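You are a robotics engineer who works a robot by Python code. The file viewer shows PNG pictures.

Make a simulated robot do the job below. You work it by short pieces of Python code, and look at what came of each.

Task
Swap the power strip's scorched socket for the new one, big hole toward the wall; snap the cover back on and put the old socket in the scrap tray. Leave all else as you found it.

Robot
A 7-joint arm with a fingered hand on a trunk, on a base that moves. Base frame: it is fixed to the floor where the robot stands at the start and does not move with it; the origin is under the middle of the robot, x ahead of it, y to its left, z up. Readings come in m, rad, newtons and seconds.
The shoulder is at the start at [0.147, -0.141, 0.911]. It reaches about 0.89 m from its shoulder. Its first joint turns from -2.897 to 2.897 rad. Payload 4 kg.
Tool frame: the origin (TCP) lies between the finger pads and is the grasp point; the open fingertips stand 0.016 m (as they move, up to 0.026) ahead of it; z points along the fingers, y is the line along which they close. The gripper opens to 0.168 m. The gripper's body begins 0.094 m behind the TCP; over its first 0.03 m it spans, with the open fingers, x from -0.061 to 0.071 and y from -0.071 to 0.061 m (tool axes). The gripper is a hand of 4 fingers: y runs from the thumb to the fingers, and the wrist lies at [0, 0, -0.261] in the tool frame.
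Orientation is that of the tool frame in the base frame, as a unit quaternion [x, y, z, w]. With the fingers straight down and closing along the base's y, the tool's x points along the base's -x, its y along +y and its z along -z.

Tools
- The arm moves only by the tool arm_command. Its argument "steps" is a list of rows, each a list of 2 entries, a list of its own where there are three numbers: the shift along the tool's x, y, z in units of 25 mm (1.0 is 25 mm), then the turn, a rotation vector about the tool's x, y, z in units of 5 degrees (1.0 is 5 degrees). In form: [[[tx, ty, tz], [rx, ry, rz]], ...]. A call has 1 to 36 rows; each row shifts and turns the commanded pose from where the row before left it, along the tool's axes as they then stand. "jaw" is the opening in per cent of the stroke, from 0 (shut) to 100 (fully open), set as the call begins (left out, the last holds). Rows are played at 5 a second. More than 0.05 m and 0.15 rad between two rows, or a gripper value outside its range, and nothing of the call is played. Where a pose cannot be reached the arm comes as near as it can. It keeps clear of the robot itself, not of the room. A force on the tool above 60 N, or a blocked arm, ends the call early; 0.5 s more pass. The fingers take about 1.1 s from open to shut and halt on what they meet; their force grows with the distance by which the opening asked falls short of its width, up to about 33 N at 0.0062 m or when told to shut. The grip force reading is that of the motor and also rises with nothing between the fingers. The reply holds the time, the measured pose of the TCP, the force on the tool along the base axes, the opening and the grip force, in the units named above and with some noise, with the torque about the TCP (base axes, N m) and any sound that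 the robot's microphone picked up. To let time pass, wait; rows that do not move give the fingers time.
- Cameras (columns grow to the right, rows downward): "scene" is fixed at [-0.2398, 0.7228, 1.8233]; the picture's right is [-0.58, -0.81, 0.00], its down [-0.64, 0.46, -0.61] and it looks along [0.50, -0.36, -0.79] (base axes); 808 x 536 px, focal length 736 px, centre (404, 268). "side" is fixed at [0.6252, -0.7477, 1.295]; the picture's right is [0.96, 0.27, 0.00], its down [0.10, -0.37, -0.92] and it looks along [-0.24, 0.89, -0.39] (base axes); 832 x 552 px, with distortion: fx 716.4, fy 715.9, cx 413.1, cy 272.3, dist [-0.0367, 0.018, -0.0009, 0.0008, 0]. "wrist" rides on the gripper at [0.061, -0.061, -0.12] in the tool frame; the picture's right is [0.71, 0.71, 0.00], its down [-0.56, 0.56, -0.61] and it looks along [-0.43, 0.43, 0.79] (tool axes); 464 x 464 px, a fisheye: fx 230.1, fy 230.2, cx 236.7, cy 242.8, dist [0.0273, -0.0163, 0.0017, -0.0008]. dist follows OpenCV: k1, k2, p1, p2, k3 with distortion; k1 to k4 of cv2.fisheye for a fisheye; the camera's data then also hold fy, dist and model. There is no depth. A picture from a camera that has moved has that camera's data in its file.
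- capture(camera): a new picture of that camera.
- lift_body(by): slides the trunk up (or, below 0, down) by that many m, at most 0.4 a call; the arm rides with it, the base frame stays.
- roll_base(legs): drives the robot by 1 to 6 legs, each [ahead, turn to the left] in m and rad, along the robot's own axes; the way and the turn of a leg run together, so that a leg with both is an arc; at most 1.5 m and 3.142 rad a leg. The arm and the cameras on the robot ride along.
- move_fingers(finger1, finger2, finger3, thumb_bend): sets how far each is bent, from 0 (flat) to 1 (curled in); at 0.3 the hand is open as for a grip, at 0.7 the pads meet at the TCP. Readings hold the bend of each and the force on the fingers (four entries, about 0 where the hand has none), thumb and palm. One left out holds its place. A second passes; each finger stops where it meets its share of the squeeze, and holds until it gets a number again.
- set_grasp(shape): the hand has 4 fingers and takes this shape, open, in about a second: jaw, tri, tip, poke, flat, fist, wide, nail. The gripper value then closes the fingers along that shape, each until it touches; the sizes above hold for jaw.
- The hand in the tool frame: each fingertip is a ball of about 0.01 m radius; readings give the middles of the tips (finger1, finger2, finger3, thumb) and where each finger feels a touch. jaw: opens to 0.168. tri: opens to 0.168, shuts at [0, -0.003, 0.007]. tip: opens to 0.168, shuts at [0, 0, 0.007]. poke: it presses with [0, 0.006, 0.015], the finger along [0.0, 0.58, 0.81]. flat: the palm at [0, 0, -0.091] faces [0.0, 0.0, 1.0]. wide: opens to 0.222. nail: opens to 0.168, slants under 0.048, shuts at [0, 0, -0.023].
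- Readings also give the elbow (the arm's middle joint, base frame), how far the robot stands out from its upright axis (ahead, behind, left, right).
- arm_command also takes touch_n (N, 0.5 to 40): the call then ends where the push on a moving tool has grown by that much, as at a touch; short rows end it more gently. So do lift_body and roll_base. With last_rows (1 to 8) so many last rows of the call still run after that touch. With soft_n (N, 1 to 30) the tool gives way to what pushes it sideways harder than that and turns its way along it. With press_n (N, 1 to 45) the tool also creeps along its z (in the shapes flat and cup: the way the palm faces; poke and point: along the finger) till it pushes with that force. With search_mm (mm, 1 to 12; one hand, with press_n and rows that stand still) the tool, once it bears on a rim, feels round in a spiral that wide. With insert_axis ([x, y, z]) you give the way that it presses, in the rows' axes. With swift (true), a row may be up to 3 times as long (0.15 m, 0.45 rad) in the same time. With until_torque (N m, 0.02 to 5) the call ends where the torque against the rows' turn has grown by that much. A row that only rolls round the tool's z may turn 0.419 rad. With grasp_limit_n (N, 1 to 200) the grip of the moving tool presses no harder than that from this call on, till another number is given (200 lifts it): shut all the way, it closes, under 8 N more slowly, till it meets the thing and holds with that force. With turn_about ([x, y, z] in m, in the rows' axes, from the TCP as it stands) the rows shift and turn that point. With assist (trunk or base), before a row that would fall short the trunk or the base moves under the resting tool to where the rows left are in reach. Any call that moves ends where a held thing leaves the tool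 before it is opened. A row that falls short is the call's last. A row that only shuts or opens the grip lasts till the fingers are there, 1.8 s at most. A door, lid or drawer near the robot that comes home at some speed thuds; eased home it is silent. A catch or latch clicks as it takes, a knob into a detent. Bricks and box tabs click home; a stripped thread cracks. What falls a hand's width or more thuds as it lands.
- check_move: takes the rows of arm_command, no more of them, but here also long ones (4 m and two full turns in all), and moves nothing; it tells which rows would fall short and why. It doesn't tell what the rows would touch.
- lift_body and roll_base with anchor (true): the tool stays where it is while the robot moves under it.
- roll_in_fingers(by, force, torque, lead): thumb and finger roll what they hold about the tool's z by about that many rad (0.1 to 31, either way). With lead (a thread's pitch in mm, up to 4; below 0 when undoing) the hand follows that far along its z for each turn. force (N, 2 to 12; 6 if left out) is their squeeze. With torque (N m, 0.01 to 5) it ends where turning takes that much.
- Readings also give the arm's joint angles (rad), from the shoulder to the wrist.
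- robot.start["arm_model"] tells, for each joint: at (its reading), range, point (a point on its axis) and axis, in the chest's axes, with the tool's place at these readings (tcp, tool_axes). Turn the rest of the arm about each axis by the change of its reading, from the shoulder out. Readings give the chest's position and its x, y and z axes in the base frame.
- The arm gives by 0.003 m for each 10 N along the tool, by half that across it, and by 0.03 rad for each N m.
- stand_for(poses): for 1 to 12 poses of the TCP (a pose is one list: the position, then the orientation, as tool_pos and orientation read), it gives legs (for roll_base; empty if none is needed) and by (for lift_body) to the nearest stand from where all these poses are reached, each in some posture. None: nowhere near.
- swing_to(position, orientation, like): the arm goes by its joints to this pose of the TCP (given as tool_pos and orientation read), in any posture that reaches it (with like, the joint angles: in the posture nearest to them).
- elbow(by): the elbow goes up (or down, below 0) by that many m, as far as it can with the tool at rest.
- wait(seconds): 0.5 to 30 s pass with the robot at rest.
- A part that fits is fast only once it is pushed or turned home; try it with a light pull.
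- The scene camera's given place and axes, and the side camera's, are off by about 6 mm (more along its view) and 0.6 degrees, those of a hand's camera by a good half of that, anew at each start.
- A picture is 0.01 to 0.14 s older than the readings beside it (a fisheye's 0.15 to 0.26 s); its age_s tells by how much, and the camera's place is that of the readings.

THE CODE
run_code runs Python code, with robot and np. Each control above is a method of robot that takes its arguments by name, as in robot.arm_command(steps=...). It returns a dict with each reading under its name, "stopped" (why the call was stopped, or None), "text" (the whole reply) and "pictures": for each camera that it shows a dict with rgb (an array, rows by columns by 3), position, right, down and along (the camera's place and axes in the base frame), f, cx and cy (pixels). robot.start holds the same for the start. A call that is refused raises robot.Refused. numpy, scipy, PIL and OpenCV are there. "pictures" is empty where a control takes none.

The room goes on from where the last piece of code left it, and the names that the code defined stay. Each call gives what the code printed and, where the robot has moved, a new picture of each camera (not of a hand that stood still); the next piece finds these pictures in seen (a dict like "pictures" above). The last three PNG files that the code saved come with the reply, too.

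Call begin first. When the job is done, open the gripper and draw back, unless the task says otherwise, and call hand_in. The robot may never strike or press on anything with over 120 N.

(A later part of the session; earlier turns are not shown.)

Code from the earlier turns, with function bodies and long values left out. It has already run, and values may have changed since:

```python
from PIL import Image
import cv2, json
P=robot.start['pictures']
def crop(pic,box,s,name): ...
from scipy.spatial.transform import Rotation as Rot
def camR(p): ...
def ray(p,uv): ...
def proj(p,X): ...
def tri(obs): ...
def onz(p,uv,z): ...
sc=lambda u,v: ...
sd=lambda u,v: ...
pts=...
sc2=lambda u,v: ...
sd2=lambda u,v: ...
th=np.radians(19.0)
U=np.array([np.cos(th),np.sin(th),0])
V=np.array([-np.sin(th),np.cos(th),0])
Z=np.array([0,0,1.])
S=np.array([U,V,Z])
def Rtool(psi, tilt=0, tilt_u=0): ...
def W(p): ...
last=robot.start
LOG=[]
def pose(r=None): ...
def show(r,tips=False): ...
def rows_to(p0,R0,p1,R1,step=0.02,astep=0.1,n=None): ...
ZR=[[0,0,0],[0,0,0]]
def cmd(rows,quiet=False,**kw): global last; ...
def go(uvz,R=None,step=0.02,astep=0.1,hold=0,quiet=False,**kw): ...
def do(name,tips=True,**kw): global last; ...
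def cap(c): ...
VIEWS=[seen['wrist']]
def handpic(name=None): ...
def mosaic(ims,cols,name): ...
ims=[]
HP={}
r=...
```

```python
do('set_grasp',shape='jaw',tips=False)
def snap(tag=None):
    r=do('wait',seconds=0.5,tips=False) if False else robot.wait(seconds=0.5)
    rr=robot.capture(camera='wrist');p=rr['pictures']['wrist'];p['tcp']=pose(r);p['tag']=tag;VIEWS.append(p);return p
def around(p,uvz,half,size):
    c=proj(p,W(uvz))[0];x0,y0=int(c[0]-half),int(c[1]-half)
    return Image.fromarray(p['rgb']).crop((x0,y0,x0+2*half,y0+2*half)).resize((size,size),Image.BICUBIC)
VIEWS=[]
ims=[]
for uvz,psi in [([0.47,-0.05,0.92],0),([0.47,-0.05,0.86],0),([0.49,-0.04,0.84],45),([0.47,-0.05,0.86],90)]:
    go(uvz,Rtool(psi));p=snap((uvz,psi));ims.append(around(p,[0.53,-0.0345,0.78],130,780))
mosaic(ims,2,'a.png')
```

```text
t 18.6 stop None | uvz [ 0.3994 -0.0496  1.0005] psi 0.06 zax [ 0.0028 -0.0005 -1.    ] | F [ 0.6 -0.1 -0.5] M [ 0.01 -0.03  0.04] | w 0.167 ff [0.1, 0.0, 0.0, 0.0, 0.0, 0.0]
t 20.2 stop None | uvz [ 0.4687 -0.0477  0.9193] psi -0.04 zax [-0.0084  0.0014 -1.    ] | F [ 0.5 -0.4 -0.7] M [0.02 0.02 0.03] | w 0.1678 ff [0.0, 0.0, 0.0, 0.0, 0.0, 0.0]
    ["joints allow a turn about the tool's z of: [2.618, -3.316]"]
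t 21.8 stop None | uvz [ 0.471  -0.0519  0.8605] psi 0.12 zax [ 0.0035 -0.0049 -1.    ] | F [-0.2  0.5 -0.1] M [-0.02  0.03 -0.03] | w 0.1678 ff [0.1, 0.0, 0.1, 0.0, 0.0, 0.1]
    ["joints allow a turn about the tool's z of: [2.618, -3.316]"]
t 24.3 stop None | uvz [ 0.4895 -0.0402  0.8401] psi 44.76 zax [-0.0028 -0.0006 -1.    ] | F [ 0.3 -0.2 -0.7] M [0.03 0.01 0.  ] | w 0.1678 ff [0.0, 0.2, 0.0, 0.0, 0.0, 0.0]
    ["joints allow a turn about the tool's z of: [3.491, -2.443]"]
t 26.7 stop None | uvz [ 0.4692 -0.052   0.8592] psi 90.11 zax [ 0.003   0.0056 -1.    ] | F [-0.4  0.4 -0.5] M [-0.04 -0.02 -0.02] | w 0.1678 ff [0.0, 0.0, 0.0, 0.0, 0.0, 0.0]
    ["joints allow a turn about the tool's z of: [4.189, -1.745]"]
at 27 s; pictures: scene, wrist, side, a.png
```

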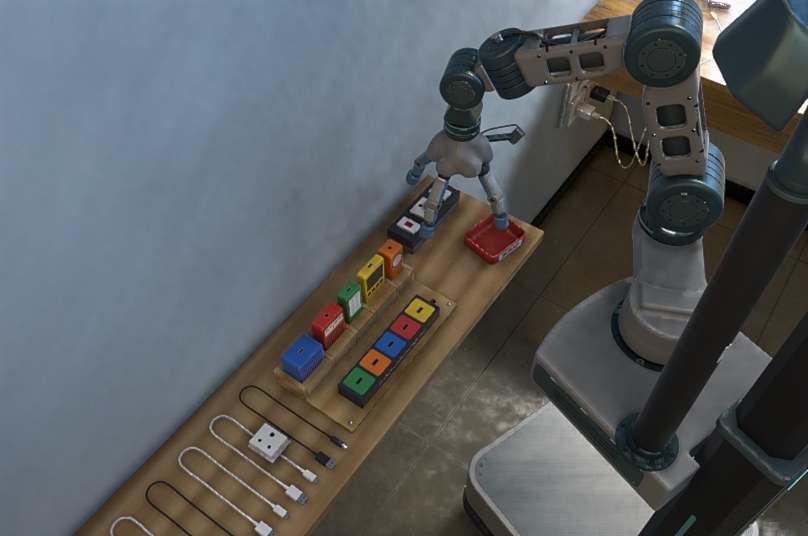

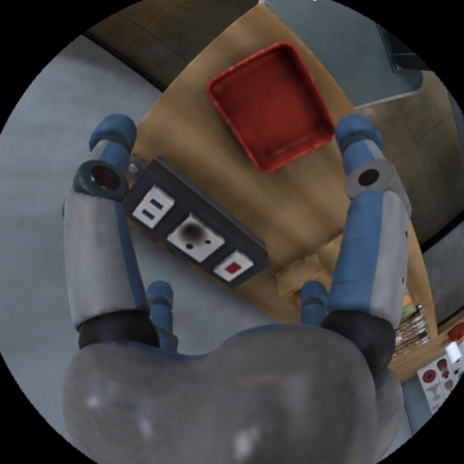

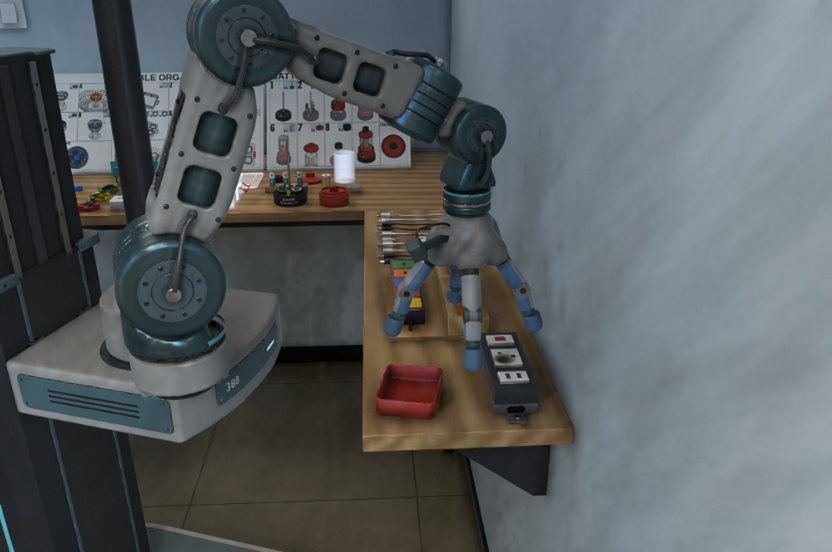

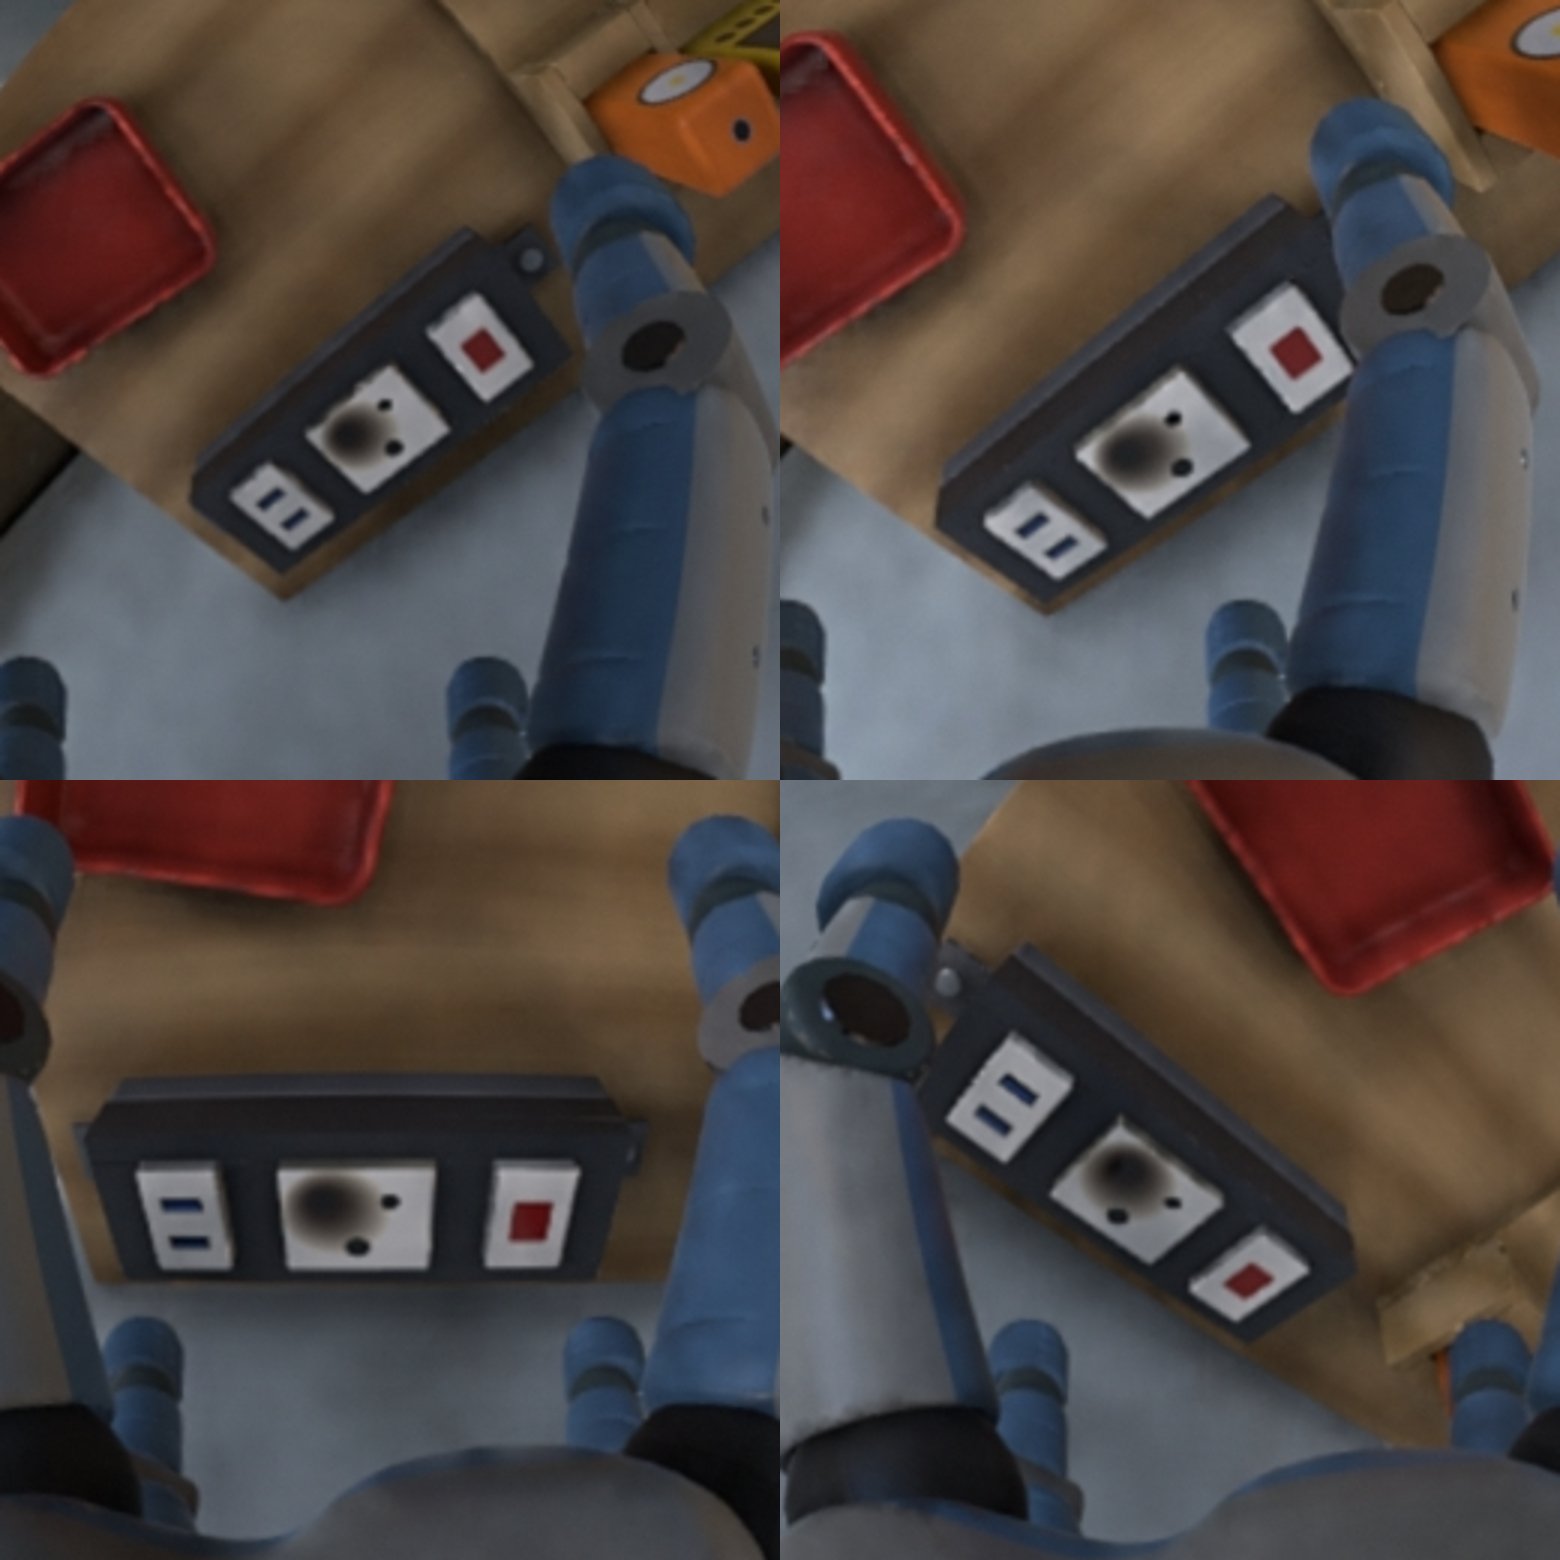

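```python
ims=[]
for uvz,R,tag in [([0.46,-0.08,0.88],Rtool(135),135),([0.45,-0.07,0.90],Rtool(180),180),([0.46,-0.04,0.90],Rtool(100),None),([0.48,-0.035,0.88],Rtool(45,20),'45t'),([0.46,-0.02,0.91],Rtool(-45),-45),([0.46,-0.04,0.91],Rtool(-90),-90),([0.47,-0.03,0.91],Rtool(-10),None),([0.49,-0.035,0.90],Rtool(45),45)]:
    r=go(uvz,R)
    if r['stopped']:break
    if tag is not None:
        p=snap((uvz,tag));ims.append(around(p,[0.53,-0.0345,0.78],110,550))
mosaic(ims,3,'a.png')
```

```text
t 29.2 stop None | uvz [ 0.4607 -0.0798  0.8787] psi 135.01 zax [ 0.0072 -0.0045 -1.    ] | F [-0.2  0.1  0.5] M [-0.03  0.   -0.02] | w 0.1678 ff [0.1, 0.1, 0.0, 0.1, 0.0, 0.0]
    ["joints allow a turn about the tool's z of: [5.061, -0.873]"]
t 31.7 stop None | uvz [ 0.4513 -0.0686  0.9014] psi -179.72 zax [-0.0056  0.0009 -1.    ] | F [0.3 0.1 0.9] M [-0.03  0.01 -0.03] | w 0.1678 ff [0.1, 0.0, 0.0, 0.0, 0.1, 0.0]
    ["joints allow a turn about the tool's z of: [5.76, -0.175]"]
t 35.6 stop None | uvz [ 0.4595 -0.0394  0.9   ] psi 99.71 zax [ 0.0018 -0.0022 -1.    ] | F [-0.1  0.3  0.8] M [-0.03 -0.05  0.02] | w 0.1678 ff [0.0, 0.0, 0.1, 0.0, 0.0, 0.1]
    ["joints allow a turn about the tool's z of: [4.363, -1.571]"]
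t 38.2 stop None | uvz [ 0.479  -0.0353  0.8811] psi 46.85 zax [ 0.3419  0.0048 -0.9397] | F [-0.4 -0.4 -0.4] M [0.01 0.01 0.03] | w 0.1678 ff [0.0, 0.0, 0.0, 0.0, 0.0, 0.0]
    ["joints allow a turn about the tool's z of: [3.491, -2.443]"]
t 42.4 stop None | uvz [ 0.463  -0.0203  0.9089] psi -45.24 zax [-0.0035 -0.0028 -1.    ] | F [-0.2 -0.   0.6] M [0.01 0.03 0.  ] | w 0.1678 ff [0.0, 0.1, 0.0, 0.0, 0.0, 0.0]
    ["joints allow a turn about the tool's z of: [1.745, -4.189]"]
t 44.9 stop None | uvz [ 0.458  -0.0402  0.9117] psi -90.00 zax [-0.0003 -0.002  -1.    ] | F [-0.5  0.1 -1. ] M [-0.02 -0.02  0.01] | w 0.1678 ff [0.0, 0.1, 0.0, 0.0, 0.0, 0.0]
    ["joints allow a turn about the tool's z of: [1.047, -4.887]"]
t 48.5 stop None | uvz [ 0.4691 -0.0293  0.9078] psi -9.83 zax [-0.0027  0.0007 -1.    ] | F [-0.6  0.6 -0.3] M [-0.03  0.04 -0.02] | w 0.1678 ff [0.0, 0.0, 0.0, 0.1, 0.0, 0.0]
    ["joints allow a turn about the tool's z of: [2.443, -3.491]"]
t 50.9 stop None | uvz [ 0.491  -0.0374  0.9002] psi 44.87 zax [ 0.0011  0.0017 -1.    ] | F [-0.1  0.1 -1. ] M [ 0.04 -0.01  0.02] | w 0.1678 ff [0.0, 0.0, 0.0, 0.0, 0.1, 0.0]
    ["joints allow a turn about the tool's z of: [3.491, -2.443]"]
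at 51 s; pictures: scene, wrist, side, a.png
```

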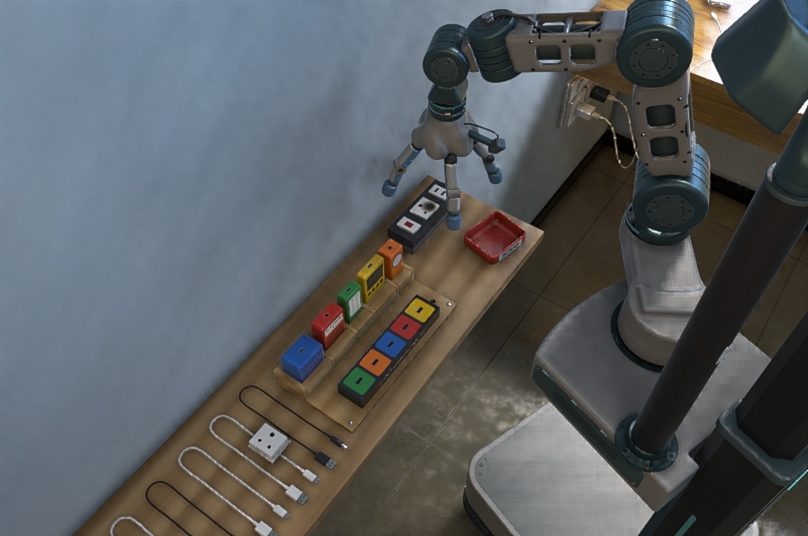

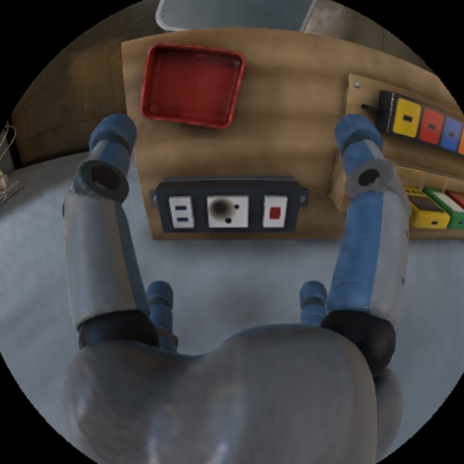

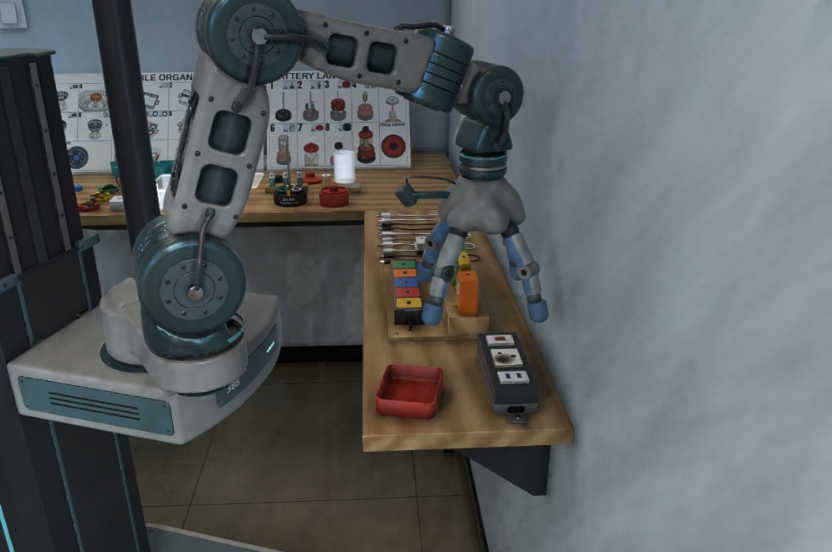

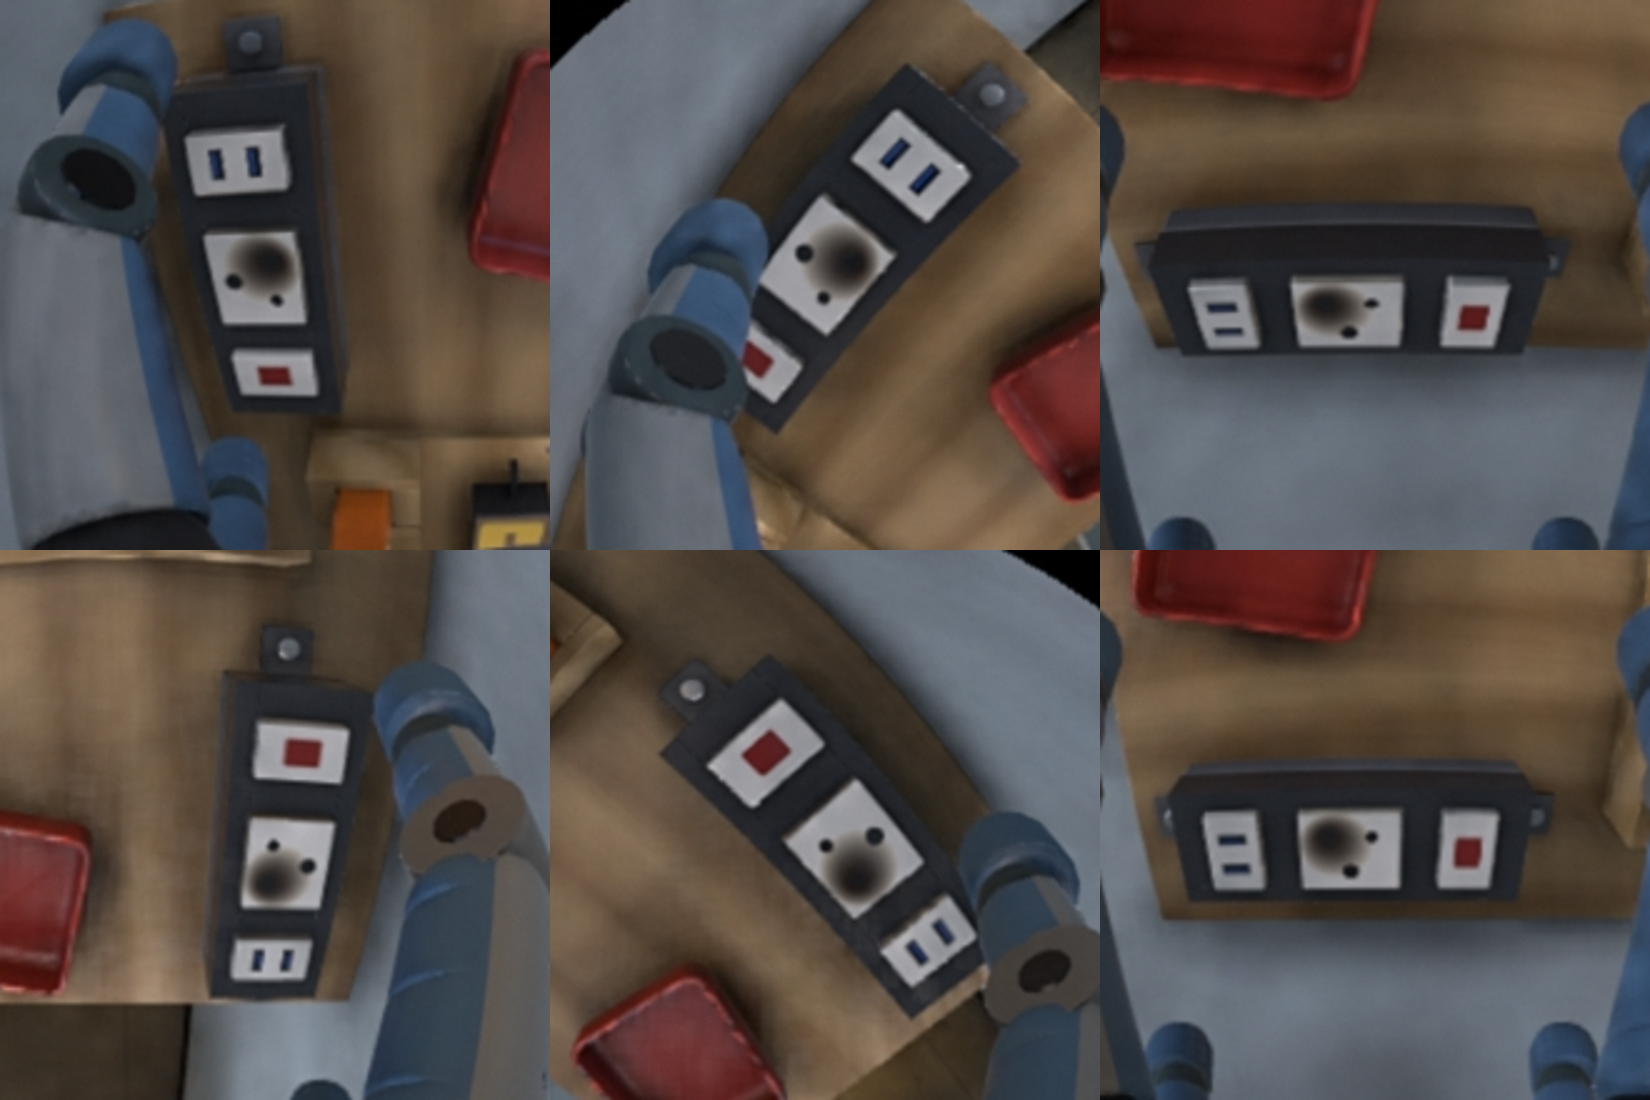

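```python
from scipy.optimize import least_squares
from scipy import ndimage as ndi
def ortho(p,c,z,hu,hv,res=0.00025):
    # image: right = -v ... rows: u decreasing (wall on top); columns: v decreasing to the right
    us=c[0]+np.arange(hu,-hu,-res);vs=c[1]+np.arange(hv,-hv,-res)
    UU,VV=np.meshgrid(us,vs,indexing='ij')
    X=np.c_[UU.ravel(),VV.ravel(),np.full(UU.size,z)]@S
    px=proj(p,X).astype(np.float32).reshape(UU.shape+(2,))
    return cv2.remap(p['rgb'],px[...,0],px[...,1],cv2.INTER_CUBIC),us,vs
for p in VIEWS[:3]:
    t,R=p['tcp'];print(R.T@(p['position']-t),(camR(p)@R).ravel())
ims=[]
for p in VIEWS:
    o,us,vs=ortho(p,[0.53,-0.0345],0.795,0.04,0.1);ims.append(Image.fromarray(o))
mosaic(ims,2,'a.png')
```

```text
[ 0.06   -0.0624 -0.1197] [ 0.7063  0.7079 -0.0006 -0.5589  0.557  -0.6143 -0.4346  0.4342  0.7891]
[ 0.0622 -0.0608 -0.1201] [ 0.7064  0.7079 -0.0006 -0.5589  0.5571 -0.6141 -0.4344  0.4341  0.7892]
[ 0.0621 -0.0616 -0.12  ] [ 0.7065  0.7078 -0.0013 -0.5586  0.5565 -0.615  -0.4346  0.4352  0.7886]
at 51 s; pictures: a.png
```

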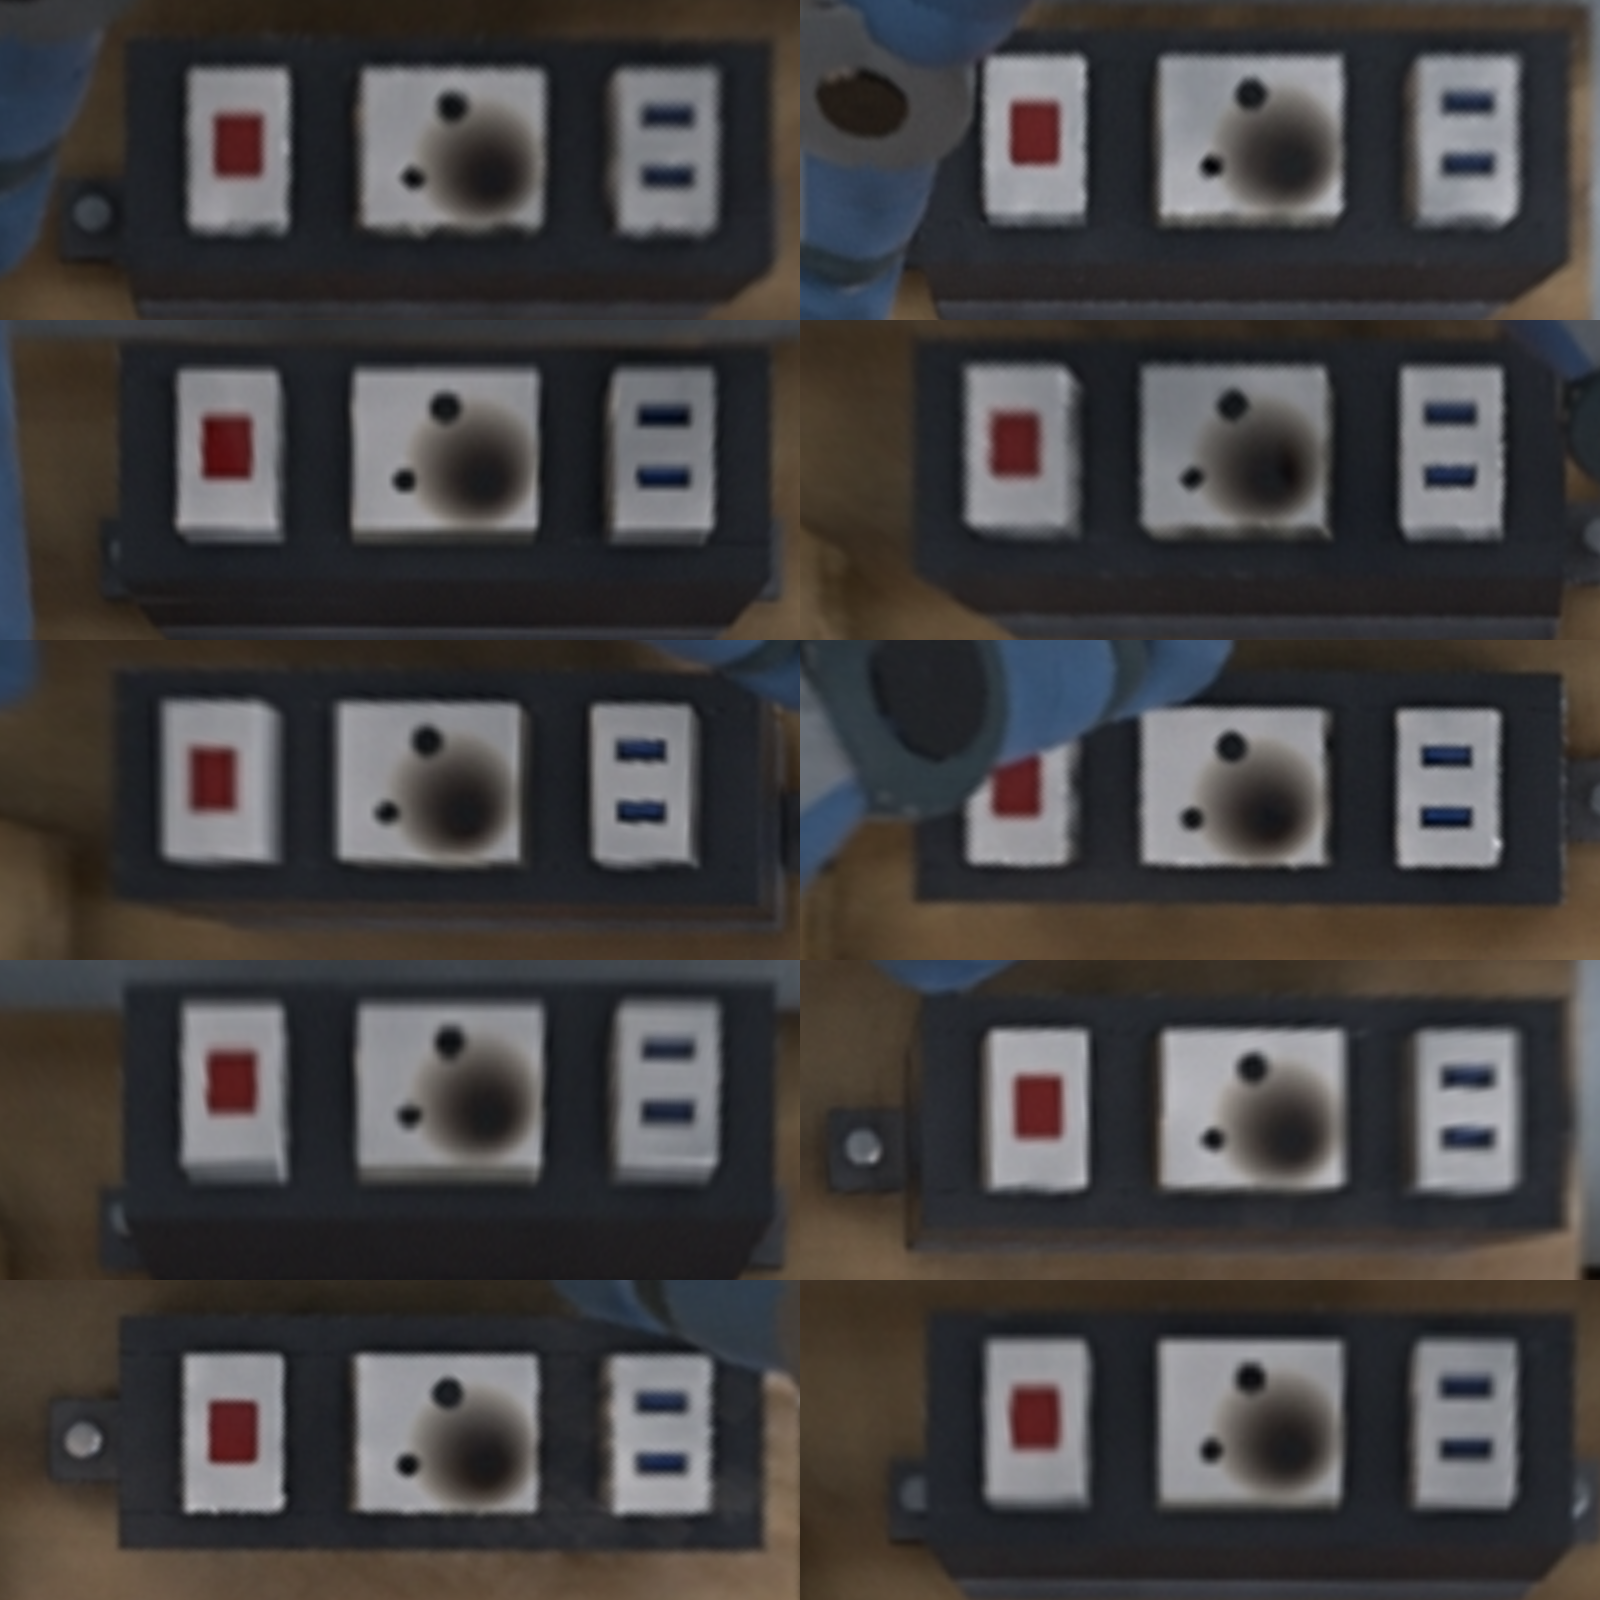

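```python
guess={0:[(452,106),(413,178),(238,146),(667,115),(667,177)],1:[(1251,94),(1211,166),(1034,132),(1468,102),(1468,164)],
2:[(445,408),(404,481),(227,447),(664,415),(664,477)],3:[(1233,405),(1192,478),(1015,443),(1450,414),(1450,476)],
4:[(427,741),(387,812),(213,779),(641,750),(641,811)],5:[(1232,747),(1192,819),None,(1446,755),(1446,817)],
6:[(450,1042),(409,1116),(232,1082),(668,1049),(668,1111)],7:[(1252,1067),(1213,1139),(1038,1107),(1468,1076),(1468,1138)],
8:[(447,1393),(408,1465),(233,1432),(661,1401),(661,1463)],9:[(1251,1378),(1211,1450),(1034,1418),(1466,1387),(1466,1449)]}
def refine(o,x,y,hw,hh):
    g=o[...,1].astype(float)
    for _ in range(3):
        x0,y0=int(round(x)),int(round(y));w=g[y0-hh:y0+hh+1,x0-hw:x0+hw+1]
        t=(np.percentile(w,10)+np.percentile(w,85))/2;m=w<t
        lab,n=ndi.label(m);m=lab==lab[hh,hw]
        cy,cx=ndi.center_of_mass(m);x,y=x0-hw+cx,y0-hh+cy
    return x,y
OBS=[]
for i,p in enumerate(VIEWS):
    o,us,vs=ortho(p,[0.53,-0.0345],0.795,0.04,0.1)
    for j,g in enumerate(guess[i]):
        if g is None:continue
        x,y=g[0]%800,g[1]%320
        x2,y2=refine(o,x,y,*[(18,18),(15,15),(34,42),(34,20),(34,20)][j])
        if np.hypot(x2-x,y2-y)<3:x,y=x2,y2
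        OBS.append((i,j,proj(p,W([us[0]-y*.00025,vs[0]-x*.00025,0.795]))[0]))
CP0=np.array([0.061,-0.061,-0.12]);CR0=np.mean([camR(p)@p['tcp'][1] for p in VIEWS],0);CR0=Rot.from_matrix(CR0).as_matrix()
print(np.mean([p['tcp'][1].T@(p['position']-p['tcp'][0]) for p in VIEWS],0))
def fix(p,he,mode='cam'):
    q=dict(p)
    if mode=='cam':Rc=camR(p);c=p['position']
    else: t,R=p['tcp'];Rc=CR0@R.T;c=t+R@CP0
    q['position']=c+Rc.T@he[:3];Rn=Rot.from_rotvec(he[3:6]).as_matrix()@Rc
    q['right'],q['down'],q['along']=Rn;return q
X0=np.array([[0.542,-0.046,0.795],[0.524,-0.036,0.795],[0.532,0.008,0.795],[0.54,-0.1,0.795],[0.525,-0.1,0.795]])
for mode in ['cam','tcp']:
    def res(x):
        Xs=x[6:].reshape(-1,3)@S;qs=[fix(p,x[:6],mode) for p in VIEWS]
        return np.r_[np.concatenate([proj(qs[i],Xs[j])[0]-uv for i,j,uv in OBS]),x[:3]/0.004*.5,x[3:6]/0.006*.5]
    s=least_squares(res,np.r_[np.zeros(6),X0.ravel()],x_scale=0.001)
    print(mode,'rms',np.sqrt(np.mean(s.fun[:-6]**2)),s.x[:6]);print(s.x[6:].reshape(-1,3))
rr=robot.capture(camera='wrist');print(rr['text']);print(rr['pictures']['wrist']['position'],VIEWS[-1]['position'],seen['wrist']['position'])
```

```text
[ 0.0614 -0.0616 -0.1205]
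cam rms 0.3663858090772517 [-0.0021 -0.0011  0.0006  0.0063 -0.0093 -0.0114]
[[ 0.541  -0.0459  0.8028]
 [ 0.5241 -0.0364  0.8027]
 [ 0.5322  0.0062  0.803 ]
 [ 0.5385 -0.0975  0.8031]
 [ 0.5238 -0.0974  0.803 ]]
tcp rms 0.42298120353326013 [ 0.0012 -0.0026 -0.0014  0.0127  0.0053 -0.0117]
[[ 0.5418 -0.0463  0.8026]
 [ 0.5248 -0.0365  0.8024]
 [ 0.5333  0.0061  0.8025]
 [ 0.5389 -0.0983  0.8031]
 [ 0.5241 -0.0981  0.8029]]
taken
[0.3927 0.0965 1.0214] [0.3927 0.0965 1.0214] [0.3927 0.0965 1.0214]
at 51 s; pictures: none, as the robot has not moved
```

```python
for p in VIEWS:
    t,R=p['tcp'];print(p['tag'],S@(p['position']-t-R@CP0)*1000, Rot.from_matrix(camR(p).T@CR0@R.T).as_rotvec()*1000)
CMD=[None,None]
def resync():
    CMD[0],CMD[1]=pose()
def go(uvz,R=None,step=0.02,astep=0.1,hold=0,quiet=False,**kw):
    p0,R0=CMD;R=R0 if R is None else R
    rows=rows_to(p0,R0,W(uvz),R,step,astep)+[ZR]*hold
    while rows:
        r=cmd(rows[:36],quiet,**kw);rows=rows[36:]
        if r['stopped']:break
    if r['stopped'] or kw.get('press_n') or kw.get('soft_n'): resync()
    else: CMD[0],CMD[1]=W(uvz),R
    return r
resync()
p0,R0=pose()
print(robot.check_move(steps=rows_to(p0,R0,W([0.44,0.48,0.93]),Rtool(45),0.05))['text'])
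ims=[]
for uvz,psi in [([0.45,0.03,0.93],45),([0.45,0.25,0.95],45)]:
    go(uvz,Rtool(psi));p=snap((uvz,psi));ims.append(Image.fromarray(p['rgb']).resize((800,800),Image.BICUBIC))
mosaic(ims,2,'a.png')
```

```text
([0.47, -0.05, 0.92], 0) [-1.4345 -0.9723 -0.2536] [ 0.2039 -0.3588 -1.4713]
([0.47, -0.05, 0.86], 0) [0.2162 1.2317 0.1124] [ 0.3275 -0.1193 -1.3734]
([0.49, -0.04, 0.84], 45) [-1.2148  0.3134 -0.0463] [ 1.3402 -0.7209 -1.1986]
([0.47, -0.05, 0.86], 90) [-0.2265 -0.1498  0.9241] [ 1.2226  0.3448 -0.5417]
([0.46, -0.08, 0.88], 135) [-0.0001 -0.6545  0.2771] [ 1.2761  0.8175 -0.8328]
([0.45, -0.07, 0.9], 180) [ 0.0057 -1.0961  0.171 ] [-0.5062 -0.9747  0.2346]
([0.48, -0.035, 0.88], '45t') [-1.0148  0.0723  0.5974] [-1.815   1.3371 -0.6734]
([0.46, -0.02, 0.91], -45) [-1.8705  0.3071  1.6479] [ 0.8818 -0.309   2.8462]
([0.46, -0.04, 0.91], -90) [-0.1922  0.4794 -0.318 ] [1.3605 0.8807 1.3953]
([0.49, -0.035, 0.9], 45) [-1.9061  0.7362  1.2449] [-0.431  -0.9955  1.1509]
every row is in reach
fingertips at the last pose, as now bent (base frame): [[0.175, 0.639, 0.923], [0.3, 0.683, 0.923], [0.342, 0.558, 0.923], [0.217, 0.514, 0.923]]
t 52.7 stop None | uvz [0.4481 0.0316 0.9298] psi 45.23 zax [ 0.0045 -0.0004 -1.    ] | F [ 0.5 -0.3  1.2] M [-0.01 -0.01  0.02] | w 0.1678 ff [0.0, 0.0, 0.1, 0.0, 0.1, 0.0]
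    ["joints allow a turn about the tool's z of: [3.142, -2.793]"]
t 56.1 stop None | uvz [0.4501 0.253  0.9506] psi 44.98 zax [-0.0004 -0.0045 -1.    ] | F [-0.1 -0.9  0.8] M [ 0.06 -0.01  0.02] | w 0.1678 ff [0.1, 0.1, 0.1, 0.1, 0.0, 0.0]
    ["joints allow a turn about the tool's z of: [2.793, -4.363]"]
at 57 s; pictures: scene, wrist, side, a.png
```

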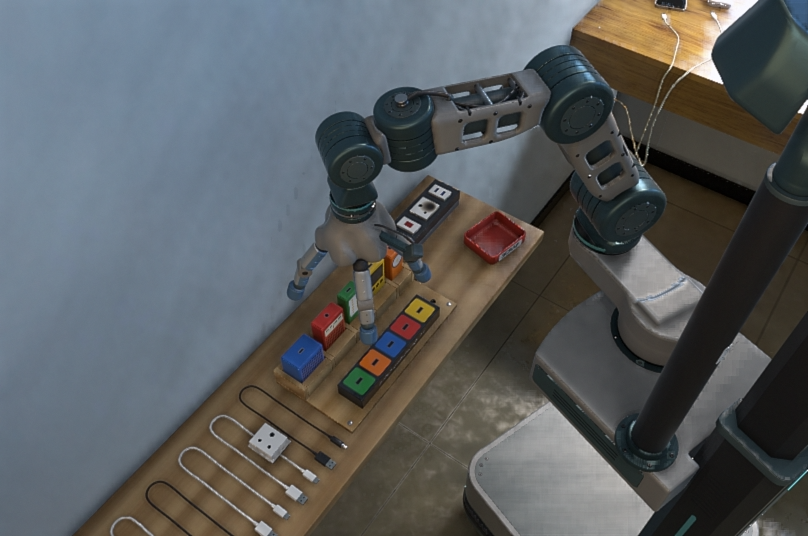

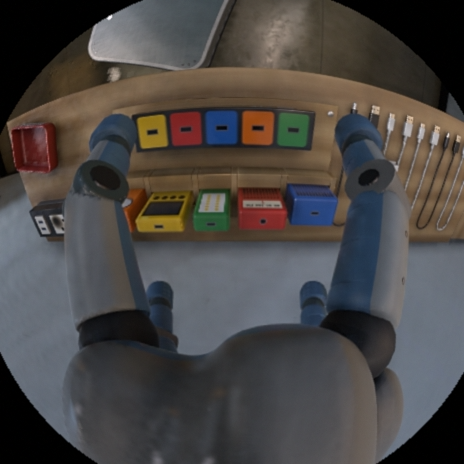

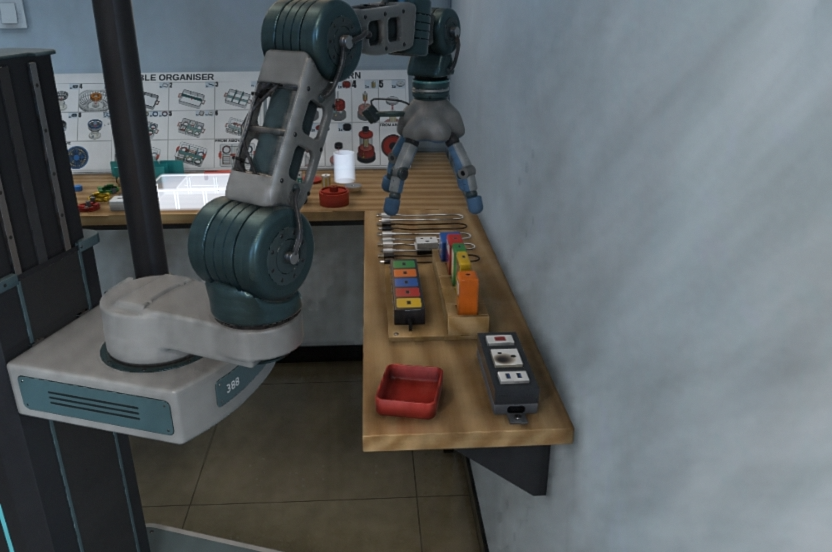

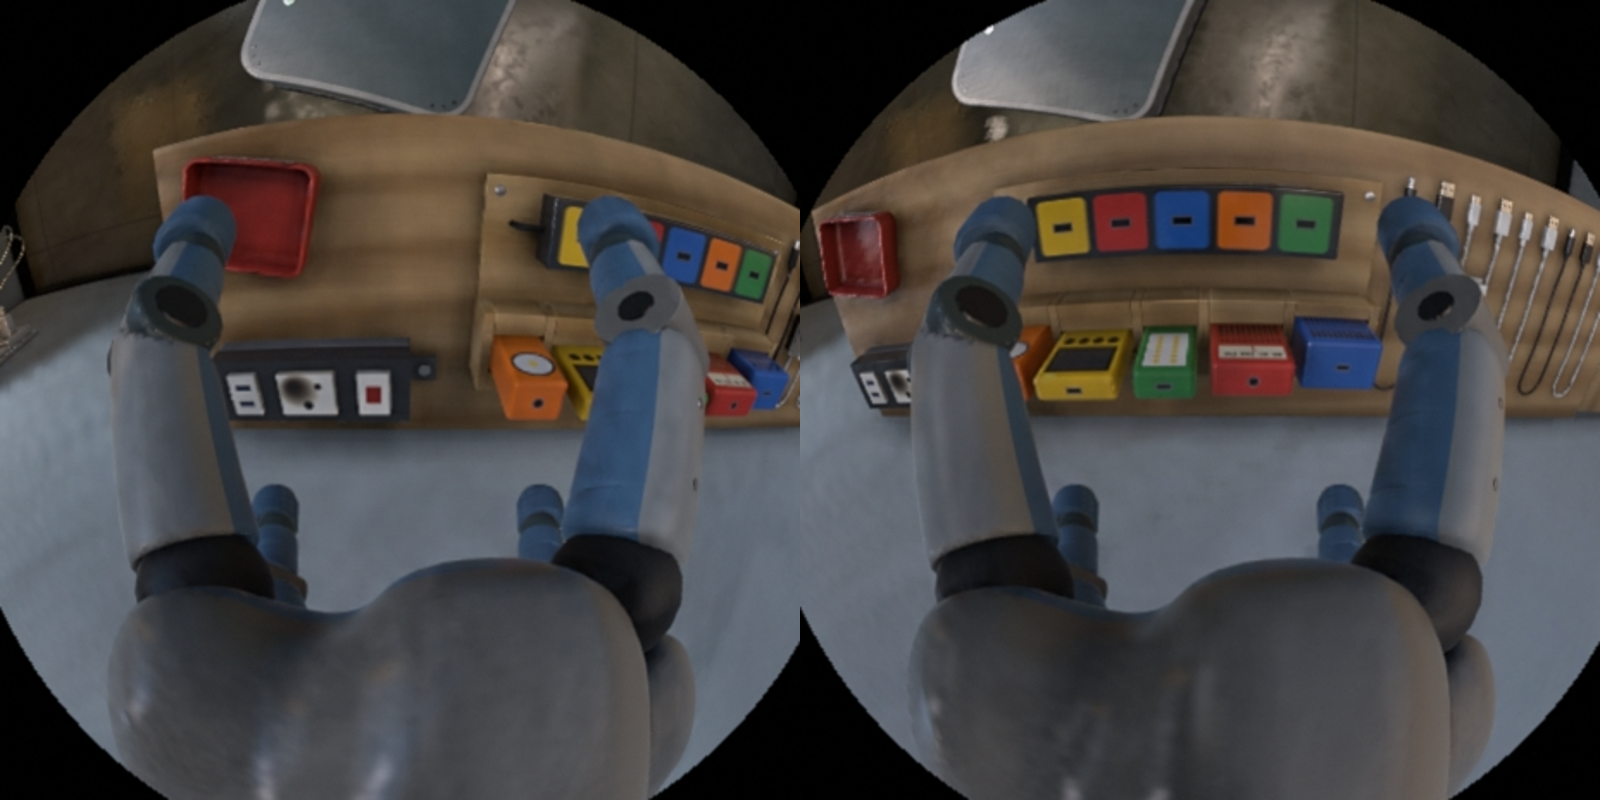

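```python
ims=[]
for uvz,R in [([0.45,0.46,0.93],Rtool(45)),([0.45,0.50,0.87],Rtool(45)),([0.44,0.50,0.88],Rtool(-10)),([0.44,0.49,0.89],Rtool(100)),([0.44,0.50,0.87],Rtool(45,25))]:
    go(uvz,R);p=snap((uvz,'new'));ims.append(around(p,[0.46,0.48,0.78],60,550))
mosaic(ims,3,'a.png')
```

```text
t 59.2 stop None | uvz [0.4494 0.4614 0.9302] psi 45.23 zax [ 0.0023 -0.0038 -1.    ] | F [-0.5 -0.2  0.3] M [ 0.01  0.02 -0.04] | w 0.1678 ff [0.0, 0.1, 0.0, 0.0, 0.1, 0.0]
    ["joints allow a turn about the tool's z of: [3.84, -4.014]"]
t 61.0 stop None | uvz [0.4498 0.5005 0.8696] psi 45.23 zax [ 0.0017 -0.0011 -1.    ] | F [-0.4  1.   0.5] M [ 0.02 -0.01  0.  ] | w 0.1678 ff [0.0, 0.1, 0.0, 0.1, 0.0, 0.0]
    ["joints allow a turn about the tool's z of: [3.84, -4.189]"]
t 63.9 stop None | uvz [0.4388 0.5021 0.8808] psi -10.08 zax [-0.0024 -0.0038 -1.    ] | F [-0.  -0.1  0.3] M [0. 0. 0.] | w 0.1678 ff [0.0, 0.0, 0.1, 0.0, 0.0, 0.0]
    ["joints allow a turn about the tool's z of: [1.745, -5.061]"]
t 68.8 stop None | uvz [0.4392 0.4914 0.8885] psi 100.29 zax [ 0.  0. -1.] | F [-0.  -0.3 -0.4] M [-0.01 -0.02 -0.01] | w 0.1678 ff [0.0, 0.0, 0.0, 0.1, 0.0, 0.0]
    ["joints allow a turn about the tool's z of: [4.887, -3.316]"]
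t 71.9 stop None | uvz [0.4394 0.5026 0.8704] psi 47.74 zax [ 0.4193  0.0004 -0.9078] | F [ 0.1 -0.3  0.8] M [-0.01  0.01  0.01] | w 0.1678 ff [0.1, 0.0, 0.0, 0.0, 0.0, 0.1]
    ["joints allow a turn about the tool's z of: [3.665, -2.793]"]
at 72 s; pictures: scene, wrist, side, a.png
```

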